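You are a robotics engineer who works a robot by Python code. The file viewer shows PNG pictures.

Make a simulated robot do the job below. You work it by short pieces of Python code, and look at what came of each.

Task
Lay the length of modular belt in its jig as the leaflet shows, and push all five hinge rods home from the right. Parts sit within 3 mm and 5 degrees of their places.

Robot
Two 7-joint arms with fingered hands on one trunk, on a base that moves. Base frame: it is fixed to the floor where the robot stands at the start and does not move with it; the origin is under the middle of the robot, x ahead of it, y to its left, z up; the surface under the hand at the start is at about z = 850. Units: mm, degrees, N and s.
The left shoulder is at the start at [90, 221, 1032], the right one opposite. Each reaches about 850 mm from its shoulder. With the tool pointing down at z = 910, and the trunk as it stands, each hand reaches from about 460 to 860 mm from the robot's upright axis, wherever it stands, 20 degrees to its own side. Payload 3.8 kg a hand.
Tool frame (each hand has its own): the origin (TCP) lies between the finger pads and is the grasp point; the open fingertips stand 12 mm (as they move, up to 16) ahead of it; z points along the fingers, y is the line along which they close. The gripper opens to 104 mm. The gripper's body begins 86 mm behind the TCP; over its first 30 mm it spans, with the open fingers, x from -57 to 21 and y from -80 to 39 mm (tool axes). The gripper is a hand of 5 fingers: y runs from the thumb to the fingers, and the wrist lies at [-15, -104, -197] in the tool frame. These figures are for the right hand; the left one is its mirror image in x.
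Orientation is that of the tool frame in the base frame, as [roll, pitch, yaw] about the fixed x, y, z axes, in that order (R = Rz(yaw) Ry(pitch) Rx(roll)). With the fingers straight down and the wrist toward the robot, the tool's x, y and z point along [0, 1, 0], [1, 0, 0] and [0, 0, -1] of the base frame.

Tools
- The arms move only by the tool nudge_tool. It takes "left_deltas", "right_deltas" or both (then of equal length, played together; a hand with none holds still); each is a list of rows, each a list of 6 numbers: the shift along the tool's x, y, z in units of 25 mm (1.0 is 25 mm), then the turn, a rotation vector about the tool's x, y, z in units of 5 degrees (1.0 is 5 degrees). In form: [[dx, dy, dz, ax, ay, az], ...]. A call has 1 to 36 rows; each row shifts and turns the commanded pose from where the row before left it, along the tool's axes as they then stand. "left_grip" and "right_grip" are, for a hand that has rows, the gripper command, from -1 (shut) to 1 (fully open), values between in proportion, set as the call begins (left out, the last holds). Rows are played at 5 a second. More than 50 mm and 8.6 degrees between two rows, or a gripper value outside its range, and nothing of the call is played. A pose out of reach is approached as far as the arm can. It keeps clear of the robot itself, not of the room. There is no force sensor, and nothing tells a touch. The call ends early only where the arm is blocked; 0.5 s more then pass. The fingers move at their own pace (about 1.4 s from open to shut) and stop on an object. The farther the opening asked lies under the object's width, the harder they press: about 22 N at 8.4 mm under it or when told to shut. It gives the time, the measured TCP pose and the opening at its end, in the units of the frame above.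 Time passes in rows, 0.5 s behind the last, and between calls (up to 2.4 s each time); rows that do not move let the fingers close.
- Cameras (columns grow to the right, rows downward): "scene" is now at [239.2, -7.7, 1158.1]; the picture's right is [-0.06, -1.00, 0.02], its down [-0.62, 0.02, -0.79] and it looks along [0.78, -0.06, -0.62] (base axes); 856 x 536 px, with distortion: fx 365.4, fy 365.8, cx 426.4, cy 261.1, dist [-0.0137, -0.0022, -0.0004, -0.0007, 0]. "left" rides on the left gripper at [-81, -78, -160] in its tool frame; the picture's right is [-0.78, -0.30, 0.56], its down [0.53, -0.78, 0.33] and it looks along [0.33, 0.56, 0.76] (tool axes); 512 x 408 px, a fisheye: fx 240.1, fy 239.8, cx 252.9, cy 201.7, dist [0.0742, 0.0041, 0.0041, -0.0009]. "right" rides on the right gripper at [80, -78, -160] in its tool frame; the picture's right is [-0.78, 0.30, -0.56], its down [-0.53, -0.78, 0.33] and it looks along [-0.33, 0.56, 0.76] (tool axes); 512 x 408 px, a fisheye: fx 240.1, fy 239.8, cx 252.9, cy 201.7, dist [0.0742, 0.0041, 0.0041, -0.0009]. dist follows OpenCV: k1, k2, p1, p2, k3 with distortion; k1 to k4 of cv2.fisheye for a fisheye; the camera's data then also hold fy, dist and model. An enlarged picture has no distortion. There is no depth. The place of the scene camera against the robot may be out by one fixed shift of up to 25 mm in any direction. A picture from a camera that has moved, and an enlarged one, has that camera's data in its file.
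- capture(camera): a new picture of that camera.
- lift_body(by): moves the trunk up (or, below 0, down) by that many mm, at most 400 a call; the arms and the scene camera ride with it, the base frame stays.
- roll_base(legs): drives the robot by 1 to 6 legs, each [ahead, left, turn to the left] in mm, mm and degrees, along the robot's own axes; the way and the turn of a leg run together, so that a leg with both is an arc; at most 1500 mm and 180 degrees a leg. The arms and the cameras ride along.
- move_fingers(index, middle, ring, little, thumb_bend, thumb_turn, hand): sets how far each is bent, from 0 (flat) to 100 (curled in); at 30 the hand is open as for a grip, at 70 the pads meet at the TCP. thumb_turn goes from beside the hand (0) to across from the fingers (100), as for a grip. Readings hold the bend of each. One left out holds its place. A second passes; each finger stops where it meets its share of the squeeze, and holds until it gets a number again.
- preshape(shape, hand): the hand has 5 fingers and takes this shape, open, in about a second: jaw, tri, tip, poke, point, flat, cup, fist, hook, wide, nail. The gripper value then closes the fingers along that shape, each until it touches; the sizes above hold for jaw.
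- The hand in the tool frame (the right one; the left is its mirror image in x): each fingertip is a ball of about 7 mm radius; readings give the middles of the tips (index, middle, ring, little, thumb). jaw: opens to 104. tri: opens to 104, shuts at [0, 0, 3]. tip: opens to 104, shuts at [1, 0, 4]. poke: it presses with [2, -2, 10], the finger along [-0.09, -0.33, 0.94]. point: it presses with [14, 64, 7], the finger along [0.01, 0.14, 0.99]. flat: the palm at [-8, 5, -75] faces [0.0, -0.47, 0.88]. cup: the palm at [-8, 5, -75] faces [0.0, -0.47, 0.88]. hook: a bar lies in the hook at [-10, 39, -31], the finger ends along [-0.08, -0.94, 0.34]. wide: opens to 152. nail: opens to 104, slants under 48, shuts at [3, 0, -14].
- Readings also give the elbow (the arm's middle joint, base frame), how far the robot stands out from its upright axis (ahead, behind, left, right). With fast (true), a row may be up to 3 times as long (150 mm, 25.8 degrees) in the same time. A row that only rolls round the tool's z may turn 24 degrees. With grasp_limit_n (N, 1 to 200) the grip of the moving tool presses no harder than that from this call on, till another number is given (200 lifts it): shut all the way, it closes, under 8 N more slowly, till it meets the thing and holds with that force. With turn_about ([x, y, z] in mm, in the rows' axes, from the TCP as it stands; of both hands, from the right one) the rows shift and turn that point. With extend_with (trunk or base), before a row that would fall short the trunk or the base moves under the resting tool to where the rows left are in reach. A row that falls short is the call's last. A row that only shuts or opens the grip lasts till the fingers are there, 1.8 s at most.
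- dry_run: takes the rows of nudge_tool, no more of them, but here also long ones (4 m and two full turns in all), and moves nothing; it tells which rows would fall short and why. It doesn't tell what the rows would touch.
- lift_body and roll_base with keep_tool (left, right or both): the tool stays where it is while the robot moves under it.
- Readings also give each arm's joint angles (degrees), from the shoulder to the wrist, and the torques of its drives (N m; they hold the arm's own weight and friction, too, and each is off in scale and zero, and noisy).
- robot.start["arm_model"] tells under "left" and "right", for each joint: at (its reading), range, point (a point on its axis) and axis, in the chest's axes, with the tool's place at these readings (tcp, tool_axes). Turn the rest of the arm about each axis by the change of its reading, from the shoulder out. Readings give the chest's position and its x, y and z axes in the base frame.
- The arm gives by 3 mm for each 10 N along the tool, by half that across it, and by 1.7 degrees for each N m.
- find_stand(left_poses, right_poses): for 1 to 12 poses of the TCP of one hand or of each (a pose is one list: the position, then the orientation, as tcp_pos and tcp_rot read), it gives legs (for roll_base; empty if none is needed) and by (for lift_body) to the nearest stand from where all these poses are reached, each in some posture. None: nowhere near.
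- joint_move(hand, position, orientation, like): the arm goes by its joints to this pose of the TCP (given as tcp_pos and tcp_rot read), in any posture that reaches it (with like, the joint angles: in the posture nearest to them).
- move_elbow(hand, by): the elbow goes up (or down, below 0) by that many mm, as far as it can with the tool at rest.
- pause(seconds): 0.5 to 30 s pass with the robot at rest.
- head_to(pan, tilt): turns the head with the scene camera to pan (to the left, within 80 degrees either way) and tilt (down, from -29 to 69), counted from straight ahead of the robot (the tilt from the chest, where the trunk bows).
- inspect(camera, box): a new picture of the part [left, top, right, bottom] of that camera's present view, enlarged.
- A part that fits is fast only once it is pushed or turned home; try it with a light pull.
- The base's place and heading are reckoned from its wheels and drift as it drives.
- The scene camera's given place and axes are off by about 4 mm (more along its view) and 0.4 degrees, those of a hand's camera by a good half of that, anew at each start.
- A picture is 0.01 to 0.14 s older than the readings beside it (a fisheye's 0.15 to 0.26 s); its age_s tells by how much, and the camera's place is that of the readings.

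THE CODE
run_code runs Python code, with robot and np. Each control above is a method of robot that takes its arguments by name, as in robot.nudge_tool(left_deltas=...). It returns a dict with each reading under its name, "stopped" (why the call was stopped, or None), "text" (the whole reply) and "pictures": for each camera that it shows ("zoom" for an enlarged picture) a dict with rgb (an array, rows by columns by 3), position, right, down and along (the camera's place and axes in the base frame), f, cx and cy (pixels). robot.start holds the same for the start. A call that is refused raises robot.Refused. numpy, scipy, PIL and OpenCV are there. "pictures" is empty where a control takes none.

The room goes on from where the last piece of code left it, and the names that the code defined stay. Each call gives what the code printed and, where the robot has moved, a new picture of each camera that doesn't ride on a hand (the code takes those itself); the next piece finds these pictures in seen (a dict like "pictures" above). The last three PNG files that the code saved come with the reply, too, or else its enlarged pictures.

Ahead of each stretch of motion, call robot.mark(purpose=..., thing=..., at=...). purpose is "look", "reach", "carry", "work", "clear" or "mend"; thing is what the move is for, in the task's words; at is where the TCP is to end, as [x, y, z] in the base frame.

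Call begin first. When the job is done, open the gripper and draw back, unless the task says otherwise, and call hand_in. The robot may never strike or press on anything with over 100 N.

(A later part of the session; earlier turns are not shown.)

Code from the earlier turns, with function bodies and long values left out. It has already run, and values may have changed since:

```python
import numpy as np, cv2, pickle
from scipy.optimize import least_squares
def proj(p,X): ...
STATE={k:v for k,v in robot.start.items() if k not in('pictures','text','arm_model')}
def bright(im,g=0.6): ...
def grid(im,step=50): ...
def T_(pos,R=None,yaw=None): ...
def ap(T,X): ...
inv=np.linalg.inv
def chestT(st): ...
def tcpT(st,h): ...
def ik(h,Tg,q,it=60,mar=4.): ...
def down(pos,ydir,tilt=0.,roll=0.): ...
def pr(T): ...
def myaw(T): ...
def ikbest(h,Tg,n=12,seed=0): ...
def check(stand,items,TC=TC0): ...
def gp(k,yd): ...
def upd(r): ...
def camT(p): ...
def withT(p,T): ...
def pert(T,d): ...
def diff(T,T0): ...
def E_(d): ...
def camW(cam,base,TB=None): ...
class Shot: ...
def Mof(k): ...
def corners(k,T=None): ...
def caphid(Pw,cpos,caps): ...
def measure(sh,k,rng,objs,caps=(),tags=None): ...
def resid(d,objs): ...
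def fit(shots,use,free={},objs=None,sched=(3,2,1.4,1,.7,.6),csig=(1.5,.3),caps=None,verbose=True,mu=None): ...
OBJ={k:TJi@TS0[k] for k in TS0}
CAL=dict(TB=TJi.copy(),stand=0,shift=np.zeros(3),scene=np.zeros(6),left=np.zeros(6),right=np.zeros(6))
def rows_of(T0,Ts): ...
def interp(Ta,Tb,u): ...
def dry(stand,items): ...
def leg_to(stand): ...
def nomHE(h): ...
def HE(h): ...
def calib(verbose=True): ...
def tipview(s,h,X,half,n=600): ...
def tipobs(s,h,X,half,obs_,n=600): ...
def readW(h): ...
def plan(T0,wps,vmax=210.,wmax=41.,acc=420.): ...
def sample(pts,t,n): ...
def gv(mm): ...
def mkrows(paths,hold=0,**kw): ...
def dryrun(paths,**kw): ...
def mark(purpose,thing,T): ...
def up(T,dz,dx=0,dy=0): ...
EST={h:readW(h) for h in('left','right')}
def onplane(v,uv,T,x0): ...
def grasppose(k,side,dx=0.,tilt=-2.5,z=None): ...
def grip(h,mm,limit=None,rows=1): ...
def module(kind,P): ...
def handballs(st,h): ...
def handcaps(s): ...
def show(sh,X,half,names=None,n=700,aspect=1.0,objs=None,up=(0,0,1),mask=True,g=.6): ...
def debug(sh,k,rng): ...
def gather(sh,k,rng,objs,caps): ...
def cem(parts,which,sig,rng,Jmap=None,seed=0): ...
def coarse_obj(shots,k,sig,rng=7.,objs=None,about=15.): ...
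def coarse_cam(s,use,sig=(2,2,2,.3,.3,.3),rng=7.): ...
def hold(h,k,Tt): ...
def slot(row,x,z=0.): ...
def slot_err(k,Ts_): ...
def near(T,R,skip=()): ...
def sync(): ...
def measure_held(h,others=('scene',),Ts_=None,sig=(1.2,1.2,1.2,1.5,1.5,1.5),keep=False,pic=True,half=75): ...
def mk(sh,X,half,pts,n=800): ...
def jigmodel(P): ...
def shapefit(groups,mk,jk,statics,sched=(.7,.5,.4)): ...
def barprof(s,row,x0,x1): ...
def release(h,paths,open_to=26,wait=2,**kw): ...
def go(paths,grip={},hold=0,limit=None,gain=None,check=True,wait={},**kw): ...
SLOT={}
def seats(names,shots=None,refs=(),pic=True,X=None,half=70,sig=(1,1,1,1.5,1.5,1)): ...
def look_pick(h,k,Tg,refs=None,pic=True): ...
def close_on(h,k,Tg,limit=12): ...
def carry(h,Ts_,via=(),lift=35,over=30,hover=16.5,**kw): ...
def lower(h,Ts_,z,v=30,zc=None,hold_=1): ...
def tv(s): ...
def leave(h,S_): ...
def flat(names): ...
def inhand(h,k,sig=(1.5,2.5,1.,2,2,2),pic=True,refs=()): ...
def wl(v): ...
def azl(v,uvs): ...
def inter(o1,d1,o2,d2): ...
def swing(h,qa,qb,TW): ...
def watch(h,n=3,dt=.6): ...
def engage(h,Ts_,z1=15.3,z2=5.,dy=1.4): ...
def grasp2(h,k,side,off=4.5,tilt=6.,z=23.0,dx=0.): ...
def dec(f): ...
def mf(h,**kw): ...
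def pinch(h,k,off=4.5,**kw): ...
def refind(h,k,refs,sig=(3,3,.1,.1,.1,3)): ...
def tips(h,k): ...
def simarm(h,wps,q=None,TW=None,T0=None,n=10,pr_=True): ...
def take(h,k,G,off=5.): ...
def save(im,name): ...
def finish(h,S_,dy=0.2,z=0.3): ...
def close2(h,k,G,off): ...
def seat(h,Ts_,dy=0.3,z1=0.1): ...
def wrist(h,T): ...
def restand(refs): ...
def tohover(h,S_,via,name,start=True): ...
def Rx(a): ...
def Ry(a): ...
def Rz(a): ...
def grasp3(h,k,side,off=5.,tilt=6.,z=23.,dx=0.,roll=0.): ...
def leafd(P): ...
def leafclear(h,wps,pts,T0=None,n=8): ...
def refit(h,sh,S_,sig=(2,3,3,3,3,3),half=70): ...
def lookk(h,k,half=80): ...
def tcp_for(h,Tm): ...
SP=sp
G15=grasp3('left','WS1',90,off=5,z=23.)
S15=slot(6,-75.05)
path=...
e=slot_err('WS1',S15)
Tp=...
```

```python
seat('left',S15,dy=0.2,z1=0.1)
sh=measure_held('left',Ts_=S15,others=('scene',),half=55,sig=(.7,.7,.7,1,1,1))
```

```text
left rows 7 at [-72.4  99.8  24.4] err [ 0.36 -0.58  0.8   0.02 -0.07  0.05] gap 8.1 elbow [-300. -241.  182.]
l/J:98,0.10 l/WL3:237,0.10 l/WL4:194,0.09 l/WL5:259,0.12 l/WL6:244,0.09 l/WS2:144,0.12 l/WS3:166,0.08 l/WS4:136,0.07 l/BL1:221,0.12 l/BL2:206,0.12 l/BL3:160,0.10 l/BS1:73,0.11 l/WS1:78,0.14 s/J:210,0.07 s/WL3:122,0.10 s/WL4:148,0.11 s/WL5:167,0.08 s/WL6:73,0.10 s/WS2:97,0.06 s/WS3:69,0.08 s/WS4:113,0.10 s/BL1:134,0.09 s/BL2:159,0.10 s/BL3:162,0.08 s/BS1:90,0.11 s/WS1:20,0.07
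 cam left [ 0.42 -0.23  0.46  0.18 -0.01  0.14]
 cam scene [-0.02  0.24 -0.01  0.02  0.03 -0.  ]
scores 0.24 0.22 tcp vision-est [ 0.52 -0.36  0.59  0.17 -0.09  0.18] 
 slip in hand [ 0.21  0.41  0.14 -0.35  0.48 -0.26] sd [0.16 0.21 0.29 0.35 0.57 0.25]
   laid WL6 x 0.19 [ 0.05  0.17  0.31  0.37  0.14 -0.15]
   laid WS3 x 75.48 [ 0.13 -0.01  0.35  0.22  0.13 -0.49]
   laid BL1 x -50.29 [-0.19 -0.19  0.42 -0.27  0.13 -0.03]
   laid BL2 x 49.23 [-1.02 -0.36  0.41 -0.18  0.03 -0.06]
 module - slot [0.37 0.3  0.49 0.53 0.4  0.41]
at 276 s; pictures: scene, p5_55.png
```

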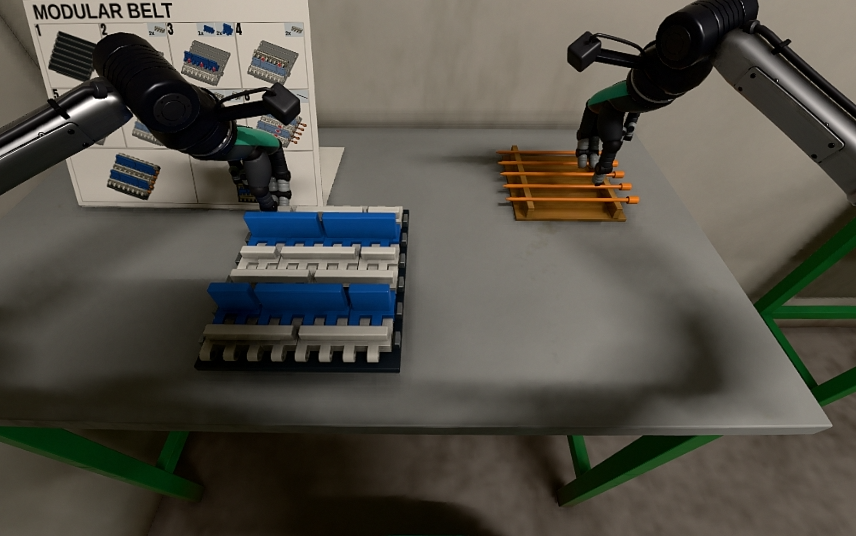

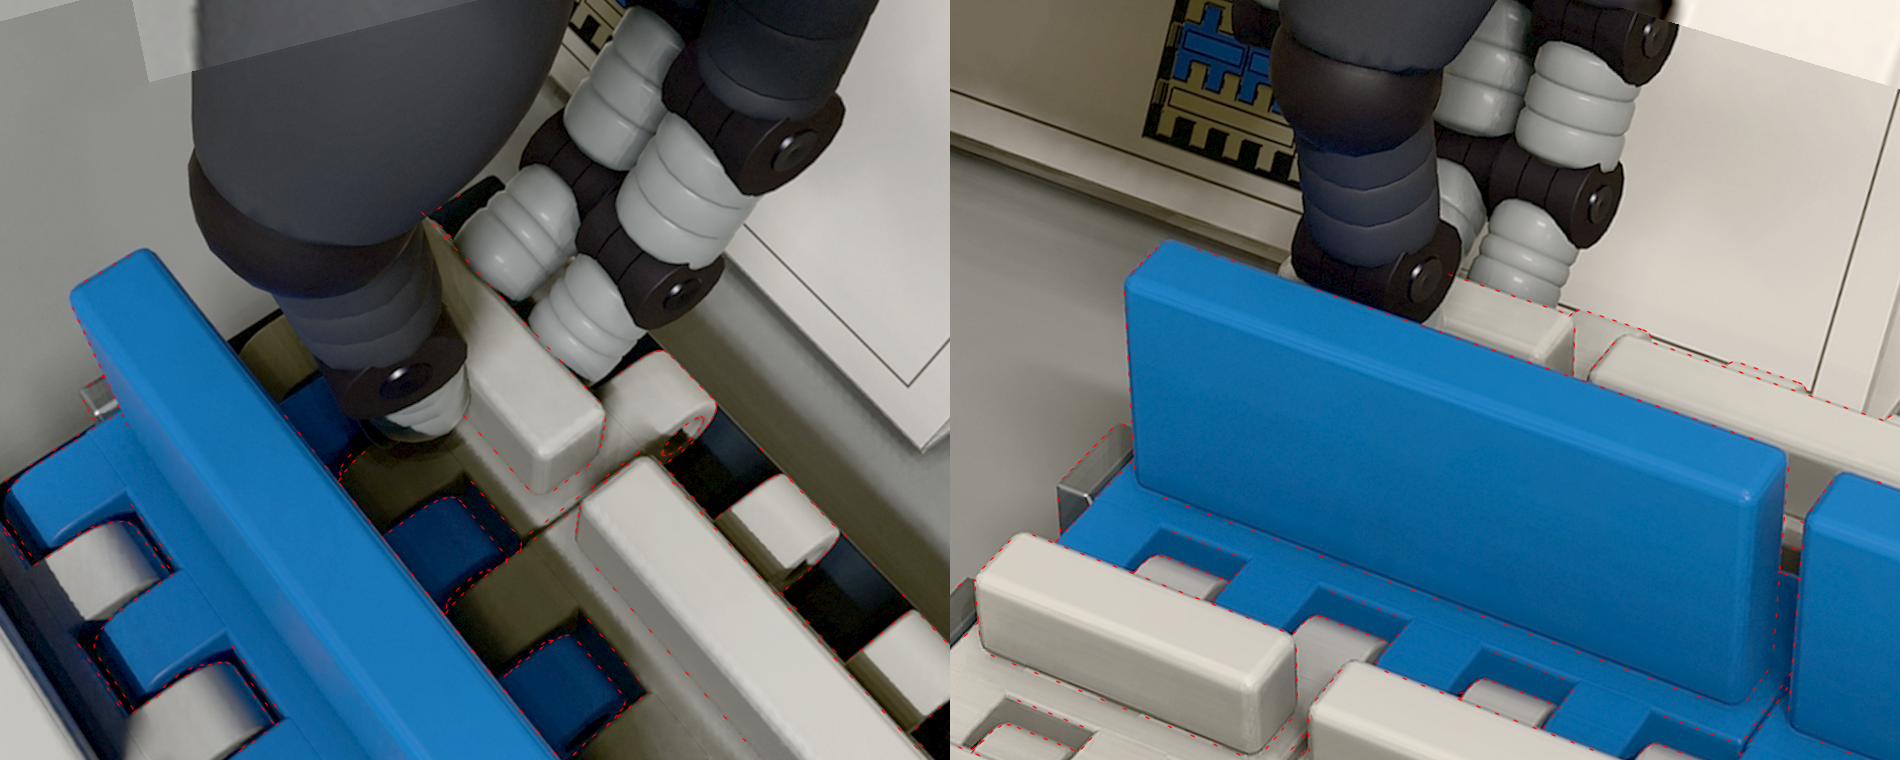

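```python
cl=Shot('left')
def inview(T,P):
    c=withT(cl.base,T@HE('left')); return np.round(proj(c,P)).astype(int).tolist()
P=np.array([[100,-76,7],[100,76,7],[320,-76,7],[320,76,7],[-100,-76,7],[-100,76,7],[470,240,-18],[262,171,-18]])
for cand in([-215,125,78,4,0],[-180,70,90,0,-15],[-180,70,90,-12,-15],[-180,70,90,-12,-25],[-190,60,90,-20,-20]):
    T=down(cand[:3],cand[3],cand[4]); q,e=ik('left',inv(CAL['TB']@chestT(STATE))@T,np.array(STATE['left_joint angles']),it=200)
    print(cand,np.round(ap(T,[-81,-78,-160])),inview(T,P),np.round(q),'%.1f'%e)
```

```text
[-215, 125, 78, 4, 0] [-287.   39.  238.] [[326, 26], [254, 76], [283, -1], [231, 37], [403, 86], [295, 153], [187, 63], [212, 78]] [  84.   45.  -54.   44.  102. -100.  -85.] 0.1
[-180, 70, 90, 0, -15] [-297.  -11.  224.] [[323, 97], [256, 146], [289, 71], [243, 107], [387, 154], [281, 224], [206, 128], [224, 145]] [ 71.  56. -47.  63. 120. -97. -81.] 0.0
[-180, 70, 90, -12, -15] [-311.   15.  224.] [[291, 112], [233, 166], [255, 94], [214, 133], [362, 151], [271, 232], [178, 159], [199, 171]] [  77.   48.  -49.   52.  117. -109.  -91.] 0.0
[-180, 70, 90, -12, -25] [-332.   20.  202.] [[308, 135], [249, 185], [276, 120], [235, 156], [372, 167], [279, 246], [200, 181], [218, 192]] [  80.   47.  -57.   42.  128. -111.  -97.] 0.3
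[-190, 60, 90, -20, -20] [-338.   28.  214.] [[275, 137], [223, 191], [242, 125], [204, 164], [341, 163], [260, 246], [170, 192], [190, 201]] [  96.   47.  -93.   40.  145. -111. -109.] 0.2
at 276 s; pictures: none, as the robot has not moved
```

```python
wl_=down([-172,70,90],0,-15)
mark('clear','white short module of row 6',wl_)
mf('left',index=66,middle=66,thumb_bend=60)
leave('left',S15)
pl=[(up(EST['left'],5,dy=2.5),40,2),(up(EST['left'],42,dy=10.),110,18),(down([-135,105,88],62,0),None,30),(wl_,140)]
go({'left':pl},hold=2); print(STATE['left_fingertips'])
laid=list(SLOT)
def survey(cams=('scene','left'),extra=(),pic=True):
    ss=[]
    for cam in cams:
        s=Shot(cam)
        for j in ['J']+laid: s.cover(corners(j),tile=(214,134) if cam=='scene' else (135,135))
        coarse_cam(s,['J']+laid); fit([s],['J']+laid,sched=(1,.7,.5),verbose=False); ss.append(s)
    fr={k:[.7,.5,.5,.6,.4,.5] for k in laid}
    fit(ss+list(extra),['J']+laid,free=fr,sched=(1,.7,.5,.4),verbose=False)
    for k in laid: print(k,'x %.2f'%OBJ[k][0,3],slot_err(k,SLOT[k]))
    if pic: save(np.hstack([show(s,[0,0,10],150,n=900,aspect=1.) for s in ss[:2]]),'sv.png')
    return ss
ss=survey()
```

```text
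t 277.0 gap 22.5 [67.0, 69.0, 95.0, 96.0, 58.0, 100.0] [[-7.0, 13.0, 2.9], [11.0, 8.9, 2.9], [4.6, -24.1, 2.9]]
left rows 21 at [-172.   70.   90.] err [-1.07 -0.71 -0.3  -0.1   0.2  -0.19] gap 19.6 elbow [-303. -238.  194.]
[[-6.3, 12.2, 4.2], [10.6, 12.6, 3.9], [25.7, -8.1, -54.8], [36.2, -8.0, -60.9], [-0.3, -21.5, 3.0]]
WL1 x -50.00 [-0.   -0.24  0.55  0.14  0.09  0.02]
WL2 x 49.77 [-0.03 -0.16  0.4   0.01  0.01  0.03]
BS1 x -75.70 [-0.6  -0.24  0.52  0.09  0.18  0.3 ]
BL3 x -0.29 [-0.29 -0.27  0.49  0.06  0.09  0.09]
BS2 x 75.06 [ 0.11 -0.25  0.34 -0.09  0.05  0.45]
WL3 x -49.74 [0.21 0.15 0.36 0.09 0.12 0.08]
WL4 x 50.48 [ 0.33  0.18  0.27 -0.08  0.03  0.1 ]
WS2 x -75.24 [-0.24 -0.42  0.5   0.13  0.22  0.04]
WS4 x 75.28 [-0.02 -0.43  0.39  0.18  0.08  0.18]
WL5 x 0.22 [ 0.12 -0.4   0.38  0.25  0.04  0.07]
BL1 x -50.50 [-0.4  -0.42  0.45 -0.13 -0.   -0.09]
BL2 x 49.28 [-0.97 -0.35  0.44 -0.    0.09 -0.06]
WL6 x 0.22 [ 0.08 -0.15  0.56  0.05  0.15 -0.29]
WS3 x 75.52 [ 0.17 -0.36  0.45  0.28  0.28 -0.3 ]
WS1 x -74.29 [ 0.76  0.25  0.37  0.59 -0.08  0.07]
at 281 s; pictures: scene, sv_56.png
```

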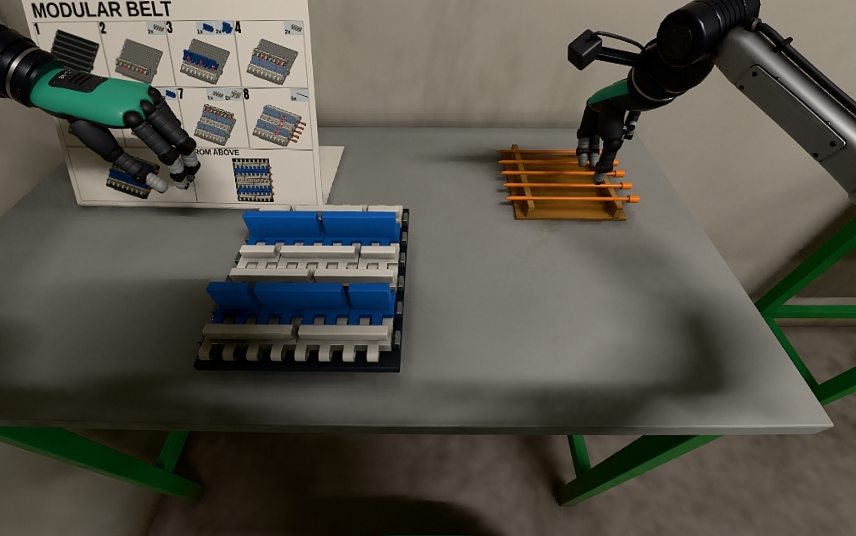

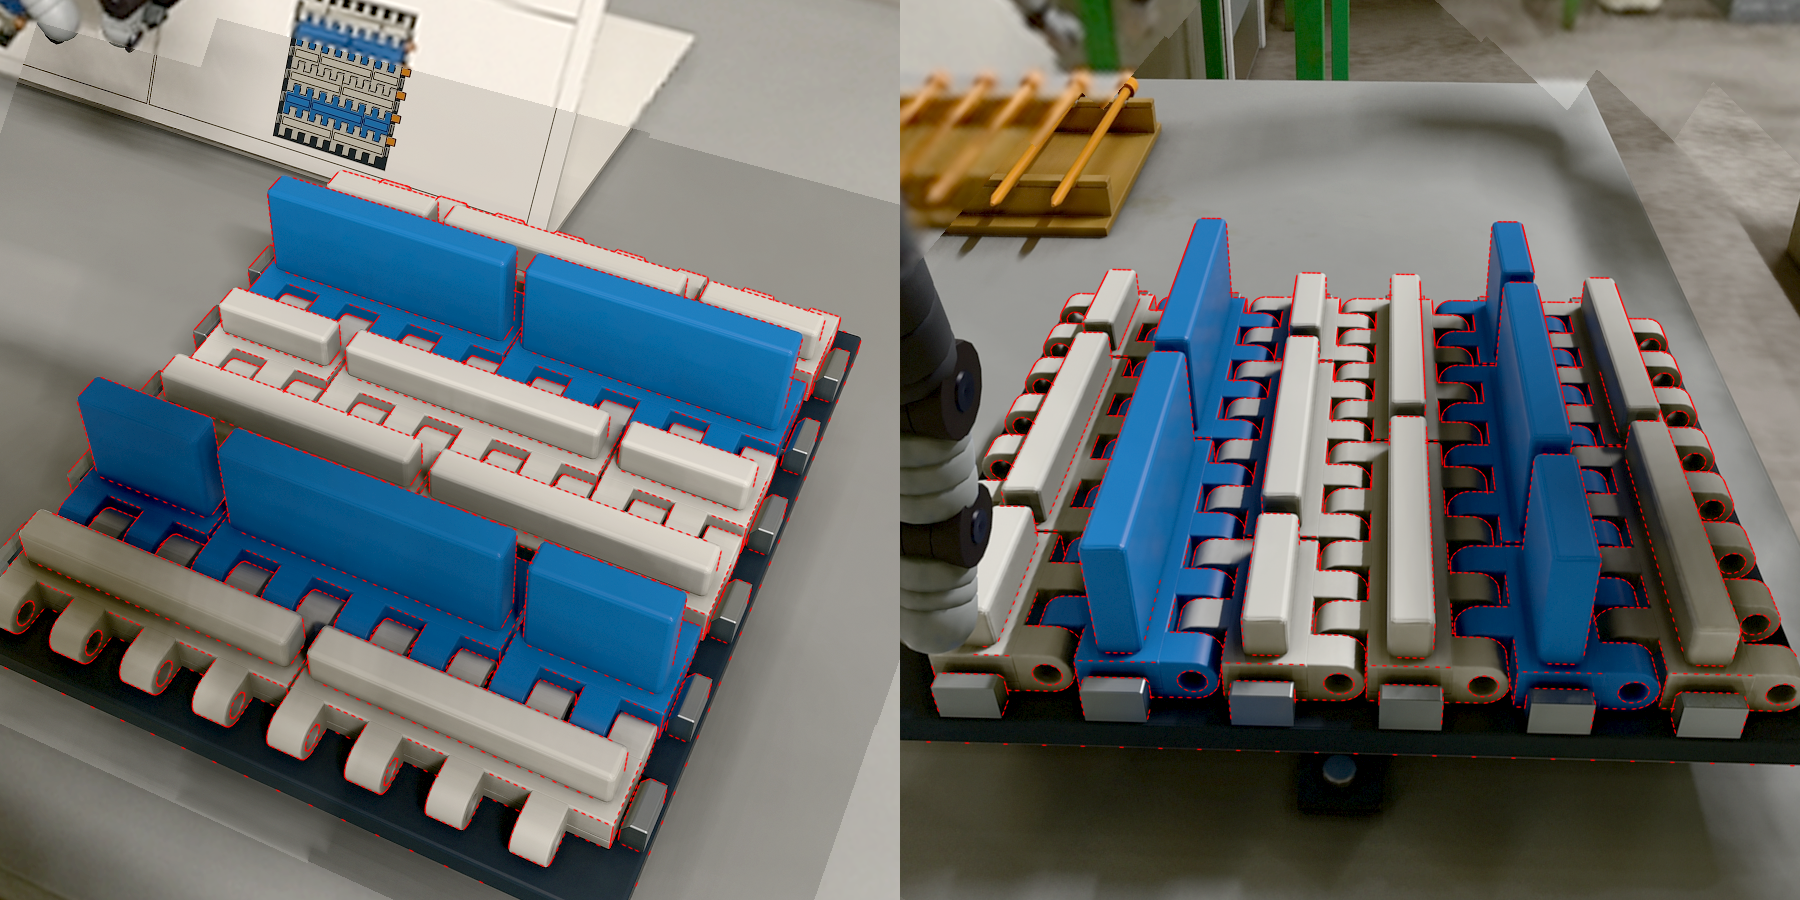

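```python
flat(laid)
RR,RL,HR,HL=2.95,198.,6.5,14.
def orange(col):
    col=col.astype(np.float32); R_,G_,B_=col[...,0],col[...,1],col[...,2]
    return (R_-G_)/(R_+G_+25.), (R_-B_)/(R_+B_+25.)
def strip(c,P,d,ss,ts):
    X=P+ss[:,None]*d; n=np.cross(d,X-c['position']); n/=np.linalg.norm(n,axis=1,keepdims=True)
    pts=X[:,None]+ts[None,:,None]*n[:,None]; uv=proj(c,pts.reshape(-1,3)).reshape(len(ss),len(ts),2).astype(np.float32); H,W=c['rgb'].shape[:2]
    ok=(uv[...,0]>1)&(uv[...,0]<W-2)&(uv[...,1]>1)&(uv[...,1]<H-2)&(((pts-c['position'])@np.array(c['along']))>0)
    return cv2.remap(c['rgb'],np.ascontiguousarray(uv[...,0]),np.ascontiguousarray(uv[...,1]),cv2.INTER_CUBIC).astype(np.float32),ok,X,n
from scipy.ndimage import gaussian_filter1d as gf, uniform_filter1d as uf
def rodobs(sh,P,d,rng,s0=6,s1=RL-12,r=None):
    r=RR if r is None else r; out=[]; ts=np.arange(-(r+rng+1.5),r+rng+1.51,.1); ss=np.arange(s0,s1,.5); kr=int(round(r/.1))
    for c in sh.cams():
        col,ok,X,n=strip(c,P,d,ss,ts); rows=ok.all(1)
        if rows.sum()<8: continue
        col=uf(col,5,axis=0); lg=np.log(col.clip(0,255)+12); g=np.linalg.norm(gf(lg,2.5,axis=1,order=1),axis=2)*10
        f,f2=orange(col); fm=uf(f,2*kr-6,axis=1); f2m=uf(f2,2*kr-6,axis=1)
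        for i in range(2,len(ss)-2,5):
            if not rows[i-2:i+3].all(): continue
            j=np.arange(kr+12,len(ts)-kr-12); outside=.5*(f[i,j-kr-10]+f[i,j+kr+10])
            sc=np.sqrt(g[i,j-kr]*g[i,j+kr])*.25+(fm[i,j]-outside)*3; b=j[np.argmax(sc)]
            if fm[i,b]<.165 or f2m[i,b]<.4 or b in(j[0],j[-1]) or max(f[i,b-kr-10],f[i,b+kr+10])>fm[i,b]-.015: continue
            e=[]
            for q in(b-kr,b+kr):
                w=np.arange(q-6,q+7); k_=w[np.argmax(g[i,w])]; w=np.arange(max(k_-4,0),min(k_+5,len(ts))); wt=np.maximum(g[i,w]-.5*g[i,k_],0)+1e-9; e.append((ts[w]*wt).sum()/wt.sum())
            if abs(e[1]-e[0]-2*r)>.9: continue
            out.append((c['position'],X[i]+n[i]*.5*(e[0]+e[1]),ss[i],e[1]-e[0],c['f']/np.linalg.norm(X[i]-c['position'])))
    return out
def rodline(P,d,x):
    a=np.cross([0,0,1.],d); a/=np.linalg.norm(a); b=np.cross(d,a); M=P+d*100+a*x[0]+b*x[1]; d2=d+(a*x[2]+b*x[3])/100; d2/=np.linalg.norm(d2); return M-d2*100,d2
def rodres(P,d,ob):
    C=np.array([o[0] for o in ob]); X=np.array([o[1] for o in ob]); n=np.cross(d,X-C); n/=np.linalg.norm(n,axis=1,keepdims=True); return ((X-P)*n).sum(1)
def rodaxial(sh,P,d,rng=9):
    """offsets along d of the head's middle and of the tip"""
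    hs=[];tp=[]
    for c in sh.cams():
        V=P-c['position']; sn=np.linalg.norm(np.cross(d,V))/np.linalg.norm(V)
        if sn<.55: continue
        cot=np.sqrt(1-sn*sn)/sn; ss=np.arange(-HL-rng-8,rng+8,.1)
        for t in(-4.9,4.9):
            col,ok,_,_=strip(c,P,d,ss,np.array([t-.3,t,t+.3]))
            if not ok.all(): continue
            f,f2=orange(col.mean(1)); m=(gf(f,2)>.185)&(gf(f2,2)>.4); idx=np.flatnonzero(m)
            if len(idx)<80: continue
            ln=ss[idx[-1]]-ss[idx[0]]-2*np.sqrt(HR**2-t*t)*cot
            if abs(ln-HL)<2.: hs.append((.5*(ss[idx[-1]]+ss[idx[0]])+HL/2,ln))
        V=P+d*RL-c['position']; sn=np.linalg.norm(np.cross(d,V))/np.linalg.norm(V)
        if sn<.55: continue
        ss=np.arange(RL-rng-6,RL+rng+3,.1); col,ok,_,_=strip(c,P,d,ss,np.array([-.4,0,.4]))
        if ok.all():
            f,f2=orange(col.mean(1)); m=(gf(f,2)>.13)&(gf(f2,2)>.33); idx=np.flatnonzero(m)
            if len(idx)>30 and idx[-1]<len(ss)-10 and m[:idx[-1]].mean()>.8: tp.append(ss[idx[-1]]-1.2*np.sqrt(1-sn*sn)/sn-RL)
    return hs,tp
def rodfit(shots,P,d,rngs=(5,2,1),prior=(6,6,8,8),axial=True,verbose=True,s0=6,s1=RL-12):
    P0,d0=np.array(P,float),np.array(d,float); x=np.zeros(4)
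    for rng in rngs:
        P,d=rodline(P0,d0,x); obs=[rodobs(s,P,d,rng,s0,s1) for s in shots]
        def f(x):
            P,d=rodline(P0,d0,x); return np.concatenate([rodres(P,d,o)/.15*min(1,np.sqrt(40/len(o))) for o in obs if len(o)>3]+[x/np.array(prior)])
        so=least_squares(f,x,loss='soft_l1',f_scale=1.); x=so.x
    P,d=rodline(P0,d0,x); sd=np.sqrt(np.diag(inv(so.jac.T@so.jac)))
    if verbose:
        for s,o in zip(shots,obs):
            if len(o)>3: e=rodres(P,d,o); print('  %s n=%d s=%d..%d mean %.2f rms %.2f width %.2f'%(s.cam,len(o),min(q[2] for q in o),max(q[2] for q in o),np.median(e),np.sqrt(np.mean(np.minimum(e*e,1))),np.median([q[3] for q in o])))
            else: print('  %s none'%s.cam)
    if axial:
        A=[rodaxial(s,P,d) for s in shots]; hs=[h for a in A for h in a[0]]; tp=[t for a in A for t in a[1]]
        if verbose: print('  head',np.round(hs,1).tolist(),'tip',np.round(tp,1).tolist(),'sd',np.round(sd,2))
        al=[h[0] for h in hs]+tp
        if al: P=P+d*np.median(al)
    return P,d
def rodpts(P,d): return np.array([P+d*s+o for s in(-HL-6,RL+6) for o in([0,9,9],[0,-9,-9],[0,9,-9],[0,-9,9])])
def rodcover(s,P,d,n=4):
    for a,b in zip(np.linspace(-HL-8,RL+8,n+1)[:-1],np.linspace(-HL-8,RL+8,n+1)[1:]):
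        pts=np.array([P+d*u+o for u in(a-4,b+4) for o in([0,13,13],[0,-13,-13],[0,13,-13],[0,-13,13])])
        try: s.cover(pts)
        except Exception as e: print('cover',s.cam,e)
def roddraw(s,P,d,X=None,half=125,n=900,h=None):
    X=P+d*92 if X is None else X; v=s.view(X,half,n); im=bright(v['rgb'],.8).copy()
    for sa,sb,ra,rb in((-HL,0,HR,HR),(0,RL-9,RR,RR),(RL-9,RL,RR,1.25)):
        for u in np.linspace(0,1,max(3,int((sb-sa)/5))):
            Q=P+d*(sa+u*(sb-sa)); nn=np.cross(d,Q-v['position']); nn/=np.linalg.norm(nn)
            for sg in(1,-1): cv2.circle(im,tuple(np.round(proj(v,[Q+sg*nn*(ra+u*(rb-ra))])[0]*16).astype(int)),16,(0,255,255),-1,cv2.LINE_AA,4)
    return im
def rodpr(P,d): return 'tip %s head %s yaw %.2f pitch %.2f'%(np.round(P+d*RL,2),np.round(P,2),np.degrees(np.arctan2(d[1],-d[0])),np.degrees(np.arcsin(d[2])))
RK=np.array([[x_,y_,z_] for x_ in(255,480) for y_ in(155,322) for z_ in(-30,-8)])
ss[0].cover(RK,tile=(143,90)); ss[1].cover(RK,tile=(90,90))
ROD={}
for i,y_ in enumerate((171.5,206,240,272,306)):
    print('rod',i+1); ROD[i+1]=rodfit([ss[0],ss[1],SP],[460,y_,-18],[-1,0,0]); print(rodpr(*ROD[i+1]))
save(np.hstack([roddraw(ss[0],*ROD[1]),roddraw(SP,*ROD[3])]),'rd.png')
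v=ss[0].view([-130,200,5],62,500); s=Shot('scene'); s.cover(np.array([[-190,170,-35],[-80,170,-35],[-190,225,60],[-80,225,60]])); save(bright(s.view([-135,195,5],62,700)['rgb']),'lf.png')
```

```text
rod 1
  scene n=102 s=7..184 mean 0.17 rms 0.18 width 5.87
  left n=109 s=9..179 mean 0.08 rms 0.34 width 6.45
  scene n=96 s=7..184 mean -0.24 rms 0.24 width 5.92
  head [[-1.8, 14.4], [-1.8, 14.1], [-2.3, 14.2], [-2.3, 13.1]] tip [0.1, 0.2] sd [0.16 0.15 0.39 0.36]
tip [263.84 172.23 -17.81] head [461.81 174.16 -20.02] yaw -0.56 pitch 0.64
rod 2
  scene n=101 s=7..184 mean 0.06 rms 0.15 width 5.71
  left n=44 s=7..184 mean -0.00 rms 0.28 width 5.81
  scene n=74 s=7..177 mean -0.02 rms 0.09 width 5.82
  head [[-2.7, 14.7], [-3.6, 14.3]] tip [0.2, 0.3] sd [0.2  0.17 0.37 0.33]
tip [263.29 206.05 -17.47] head [461.23 209.48 -21.  ] yaw -0.99 pitch 1.02
rod 3
  scene n=99 s=9..184 mean 0.02 rms 0.15 width 6.00
  left n=37 s=7..184 mean -0.04 rms 0.16 width 5.74
  scene n=138 s=7..184 mean 0.04 rms 0.14 width 5.79
  head [[-3.2, 14.7]] tip [0.0, -0.4] sd [0.26 0.21 0.61 0.49]
tip [262.41 241.21 -18.56] head [460.36 244.53 -21.59] yaw -0.96 pitch 0.87
rod 4
  scene n=83 s=32..184 mean 0.10 rms 0.23 width 5.60
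  left n=31 s=82..164 mean 0.13 rms 0.33 width 5.67
  scene n=108 s=7..184 mean -0.05 rms 0.26 width 5.83
  head [[-6.0, 15.0]] tip [0.3, -0.2, -0.4] sd [0.43 0.32 1.34 0.98]
tip [262.34 273.88 -18.53] head [460.22 278.88 -23.02] yaw -1.45 pitch 1.30
rod 5
  scene n=84 s=44..184 mean 0.03 rms 0.21 width 5.75
  left n=17 s=9..89 mean 0.16 rms 0.24 width 5.44
  scene n=112 s=7..184 mean -0.02 rms 0.26 width 5.76
  head [[-4.1, 14.2]] tip [-1.0, -2.2, -2.3] sd [0.52 0.35 1.2  0.83]
tip [264.26 312.28 -21.84] head [462.26 311.55 -21.49] yaw 0.21 pitch -0.10
at 281 s; pictures: rd_57.png, lf_58.png
```

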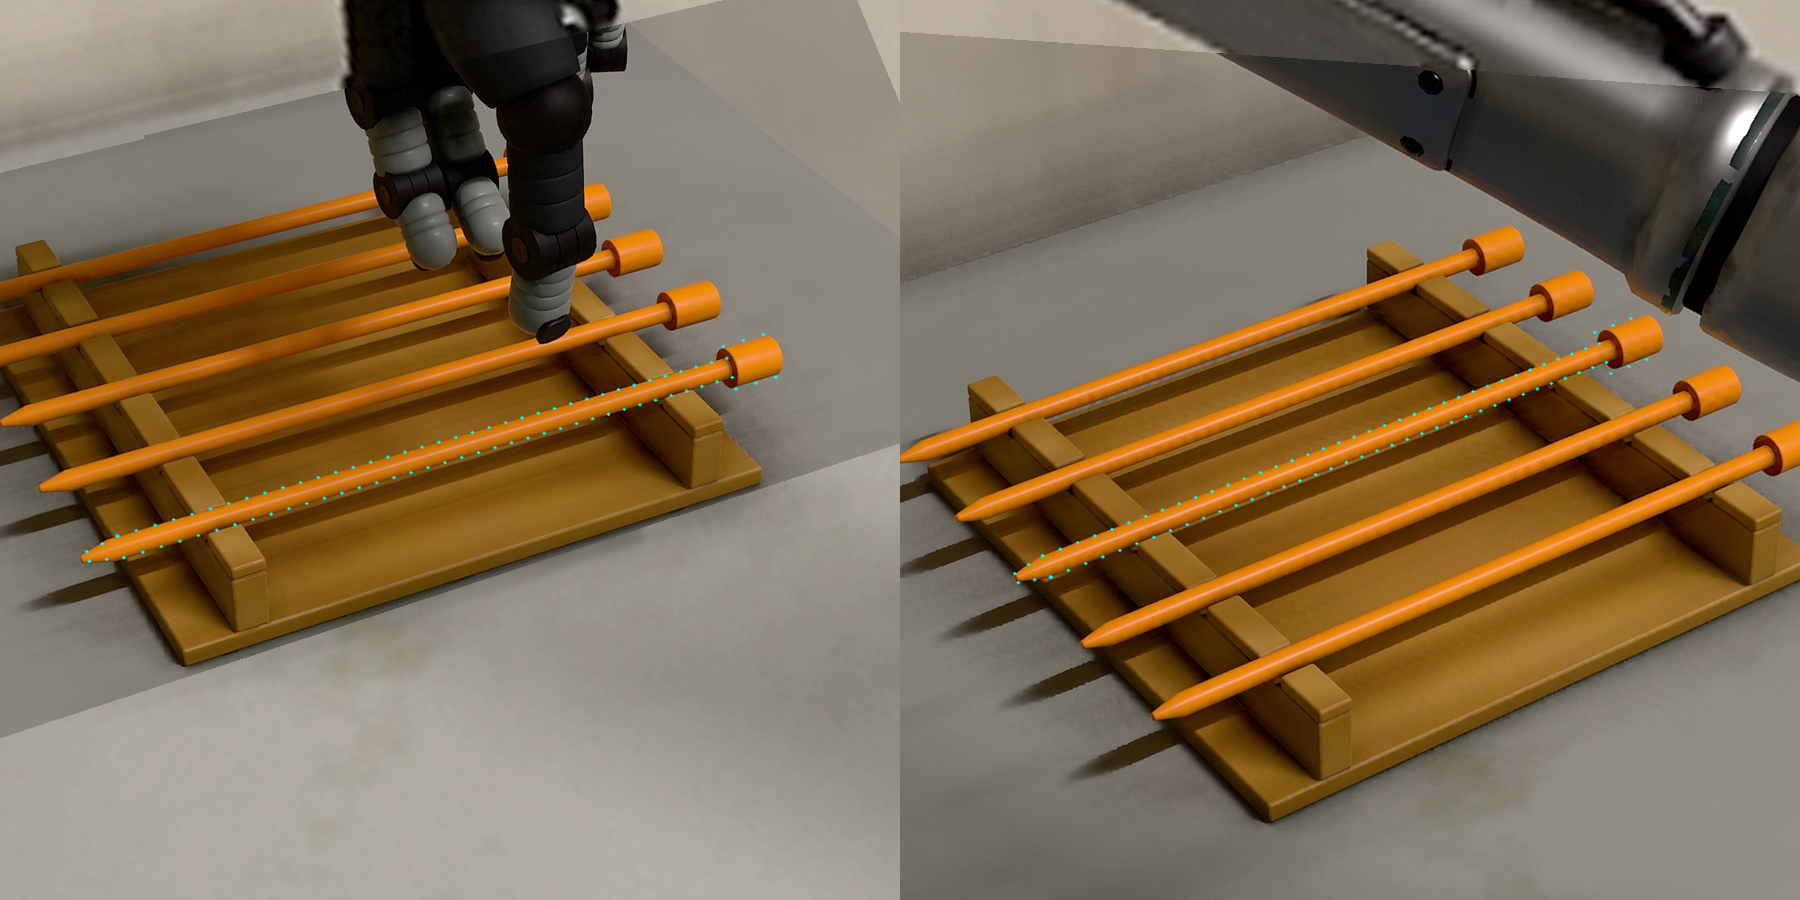

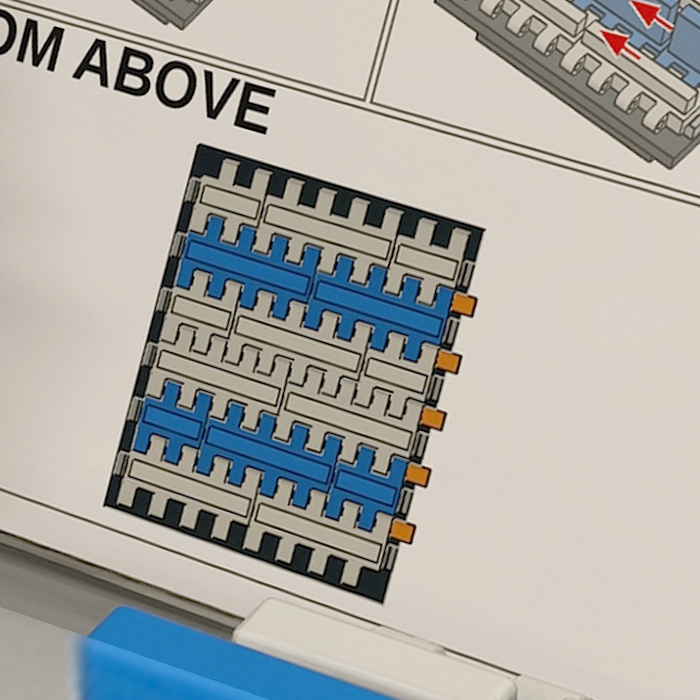

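```python
sr=Shot('right'); c=withT(sr.base,sr.T); print(np.round(proj(c,[[110,123,0],[110,0,0],[75,95,20],[50,57,50],[262,171,-18],[470,171,-18],[262,306,-18]])))
for j in('J','WS3','BL2','WL6','WS4'): sr.cover(corners(j),tile=(100,100))
ref=['J','WS3','BL2','WL6','WS4']; c_=coarse_cam(sr,ref); fit([sr],ref,sched=(1,.7,.5,.4)); print(c_)
sr.cover(RK,tile=(110,110))
save(np.hstack([show(sr,[75,80,10],90,n=900,aspect=1.),roddraw(sr,*ROD[1],X=[365,215,-18],half=130)]),'rr.png')
```

```text
[[ -53.  135.]
 [-137.  259.]
 [-110.  129.]
 [-181.  134.]
 [ 112.  192.]
 [ 280.  289.]
 [ 183.  102.]]

 cam right [0. 0. 0. 0. 0. 0.]
None
at 281 s; pictures: rr_59.png
```

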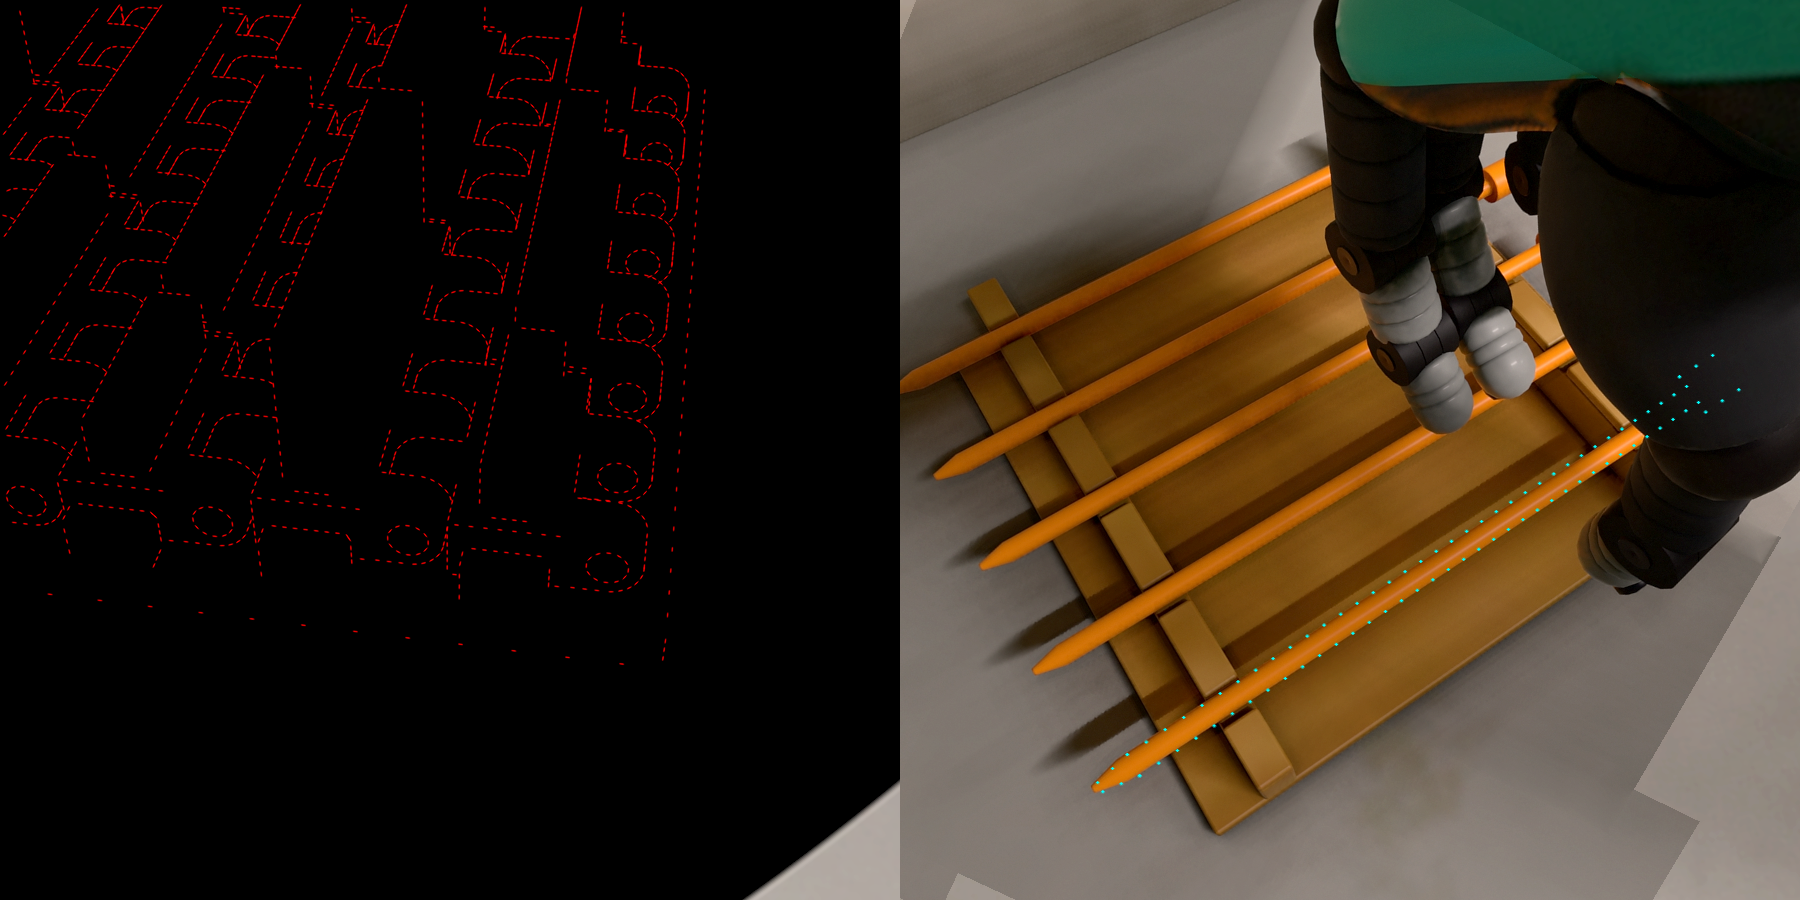

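```python
for i in ROD:
    P,d=ROD[i]; print('rod',i); ROD[i]=rodfit([ss[0],sr,SP],[P[0],P[1]-2,-18],[-1,0,0],prior=(6,6,8,.3)); print(rodpr(*ROD[i]))
print(pr(EST['right']),STATE['right_fingertips'])
v=ss[0].view([330,175,-28],45,900); save(grid(bright(v['rgb'])),'rk.png')
```

```text
rod 1
  scene n=100 s=7..184 mean 0.19 rms 0.21 width 5.87
  right n=58 s=22..184 mean -0.01 rms 0.12 width 5.87
  scene n=100 s=7..184 mean -0.21 rms 0.22 width 5.91
  head [[0.8, 14.1], [0.9, 14.1], [0.7, 14.1], [0.7, 12.9]] tip [1.8, 1.7, 1.7] sd [0.04 0.05 0.09 0.11]
tip [262.91 172.74 -18.21] head [460.91 173.07 -19.03] yaw -0.09 pitch 0.24
rod 2
  scene n=102 s=7..184 mean 0.09 rms 0.16 width 5.76
  right n=50 s=19..184 mean 0.00 rms 0.07 width 5.85
  scene n=77 s=7..177 mean -0.05 rms 0.10 width 5.82
  head [[0.0, 14.3], [-0.4, 14.2]] tip [1.3, 1.1, 1.1] sd [0.05 0.06 0.12 0.13]
tip [262.11 206.85 -18.14] head [460.11 207.49 -19.37] yaw -0.18 pitch 0.36
rod 3
  scene n=99 s=7..184 mean 0.06 rms 0.14 width 5.98
  right n=56 s=7..184 mean 0.01 rms 0.07 width 5.94
  scene n=134 s=7..184 mean -0.03 rms 0.16 width 5.81
  head [[-0.9, 14.3]] tip [0.4, 0.4, 0.0] sd [0.06 0.06 0.11 0.13]
tip [262.15 241.18 -18.53] head [460.15 241.48 -19.32] yaw -0.09 pitch 0.23
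rod 4
  scene n=83 s=34..184 mean 0.20 rms 0.25 width 5.58
  right n=53 s=62..184 mean 0.03 rms 0.07 width 6.05
  scene n=108 s=7..184 mean -0.11 rms 0.29 width 5.81
  head [[-1.9, 14.8], [-2.0, 12.2]] tip [0.7, 0.3, 0.2, -0.0] sd [0.08 0.07 0.19 0.19]
tip [262.18 273.47 -18.26] head [460.16 274.69 -19.94] yaw -0.35 pitch 0.49
rod 5
  scene n=82 s=7..184 mean 0.14 rms 0.22 width 5.73
  right n=59 s=42..184 mean 0.01 rms 0.20 width 6.24
  scene n=109 s=7..184 mean -0.11 rms 0.32 width 5.74
  head [[-14.2, 15.0], [0.7, 14.1]] tip [2.0, 2.8, 1.5, 1.4] sd [0.12 0.09 0.25 0.19]
tip [262.82 308.66 -19.46] head [460.82 308.27 -19.2 ] yaw 0.11 pitch -0.08
[378.6, 175.1, 44.1, -173.7, 0.0, -179.7] [[6.3, 12.5, 3.7], [-10.7, 11.4, 4.2], [-24.7, -6.7, -54.1], [-35.7, -8.0, -61.1], [0.1, -36.9, 2.0]]
at 281 s; pictures: rk_60.png
```

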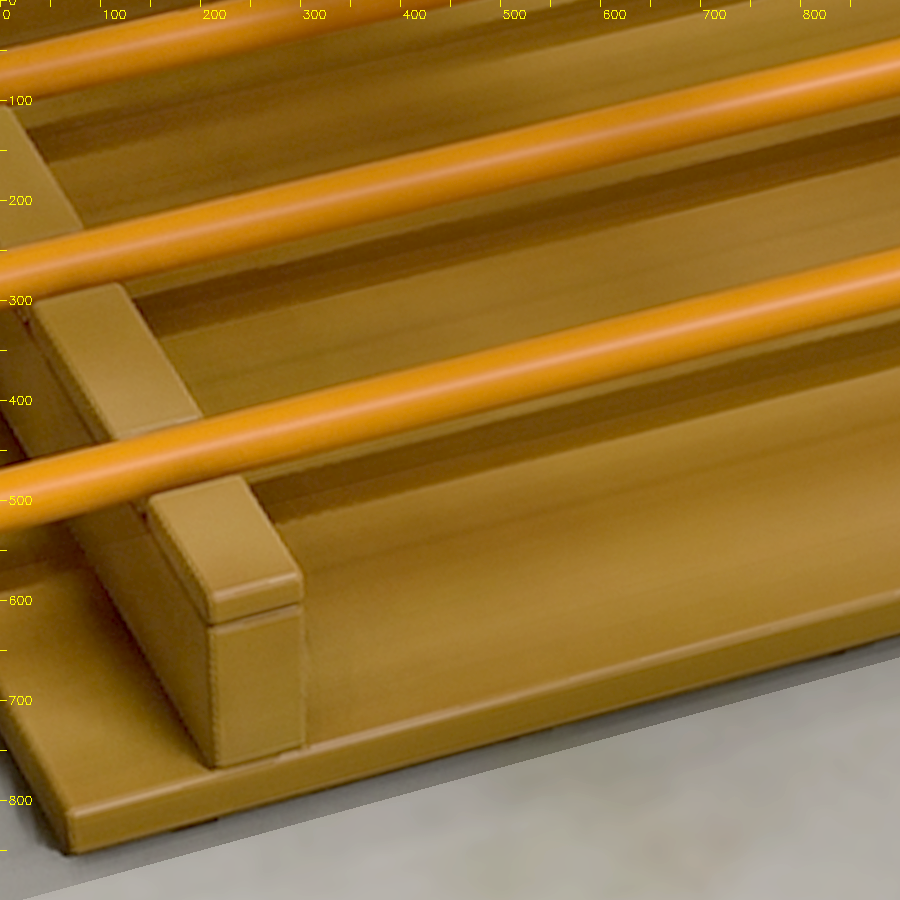

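```python
RL=199.
for i in ROD: ROD[i]=(np.array([461.,172.9+34.*(i-1),-18.8]),np.array([-1.,0,0]))
RTOOL=np.array([-2.5,-2.8,3.0])
def rodgrasp(i,tilt=0.,s=78.):
    P,d=ROD[i]; return down(P+d*s,90+np.degrees(np.arctan2(-d[1],-d[0])),tilt)@T_(-RTOOL)
def rodlook(i,G,pic=True):
    """hand camera and scene camera on a rod in the rack"""
    P,d=ROD[i]; s1=Shot('right'); s1.T=EST['right']@HE('right'); s1.T0=s1.T.copy(); rodcover(s1,P,d)
    s2=Shot('scene'); 
    for j in('J','WL2','BS2','BL2','WL4','WL1'): s2.cover(corners(j),tile=(214,134))
    fit([s2],['J','WL2','BS2','BL2','WL4','WL1'],sched=(1,.7,.5),verbose=False); rodcover(s2,P,d,n=2)
    ROD[i]=rodfit([s1,s2],P,d,prior=(3,1,3,.4)); print(rodpr(*ROD[i]))
    if pic: save(np.hstack([roddraw(s,*ROD[i],X=G[:3,3]+[-8,0,12],half=48) for s in(s1,s2)]),'rl.png')
    return s1,s2
def rodtips(P,d):
    Q=ap(EST['right'],np.array(STATE['right_fingertips'])[[0,1,4]])-P; a=np.cross(d,[0,0,1.]); a/=np.linalg.norm(a); b=np.cross(a,d)
    print('tips from rod (s, side, up)',np.round(np.c_[Q@d,Q@a,Q@b],1).tolist())
GR=rodgrasp(1); print(pr(GR))
mark('reach','first hinge rod',GR)
mf('right',index=67,middle=67,thumb_bend=62)
go({'right':[(up(GR,30),90,8),(up(GR,14),50)]},hold=2,limit=20)
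print(STATE['right_fingertips'])
s1,s2=rodlook(1,GR); rodtips(*ROD[1])
```

```text
[380.5, 175.7, -15.8, 180.0, 0.0, 180.0]
t 282.3 gap 15.5 [68.0, 67.0, 95.0, 96.0, 62.0, 100.0] [[5.9, 10.5, 4.1], [-10.6, 10.8, 4.3], [-0.4, -18.9, 2.7]]
right rows 7 at [380.5 175.7  -1.8] err [-0.68  0.1   0.   -0.2  -0.1  -0.19] gap 15.0 elbow [ 550. -214.  138.]
[[5.9, 10.5, 4.1], [-10.6, 10.8, 4.3], [-24.7, -6.7, -54.1], [-35.7, -8.0, -61.1], [-0.4, -18.9, 2.7]]
  right n=65 s=77..184 mean 0.05 rms 0.15 width 5.88
  scene n=81 s=7..184 mean 0.03 rms 0.21 width 5.63
  head [[1.1, 14.2], [1.2, 13.9]] tip [-0.4, 0.4] sd [0.06 0.08 0.15 0.16]
tip [261.23 171.92 -17.04] head [460.23 171.99 -17.46] yaw -0.02 pitch 0.12
tips from rod (s, side, up) [[85.6, 14.2, 11.4], [69.1, 14.5, 11.2], [79.4, -15.2, 12.8]]
at 284 s; pictures: scene, rl_61.png
```

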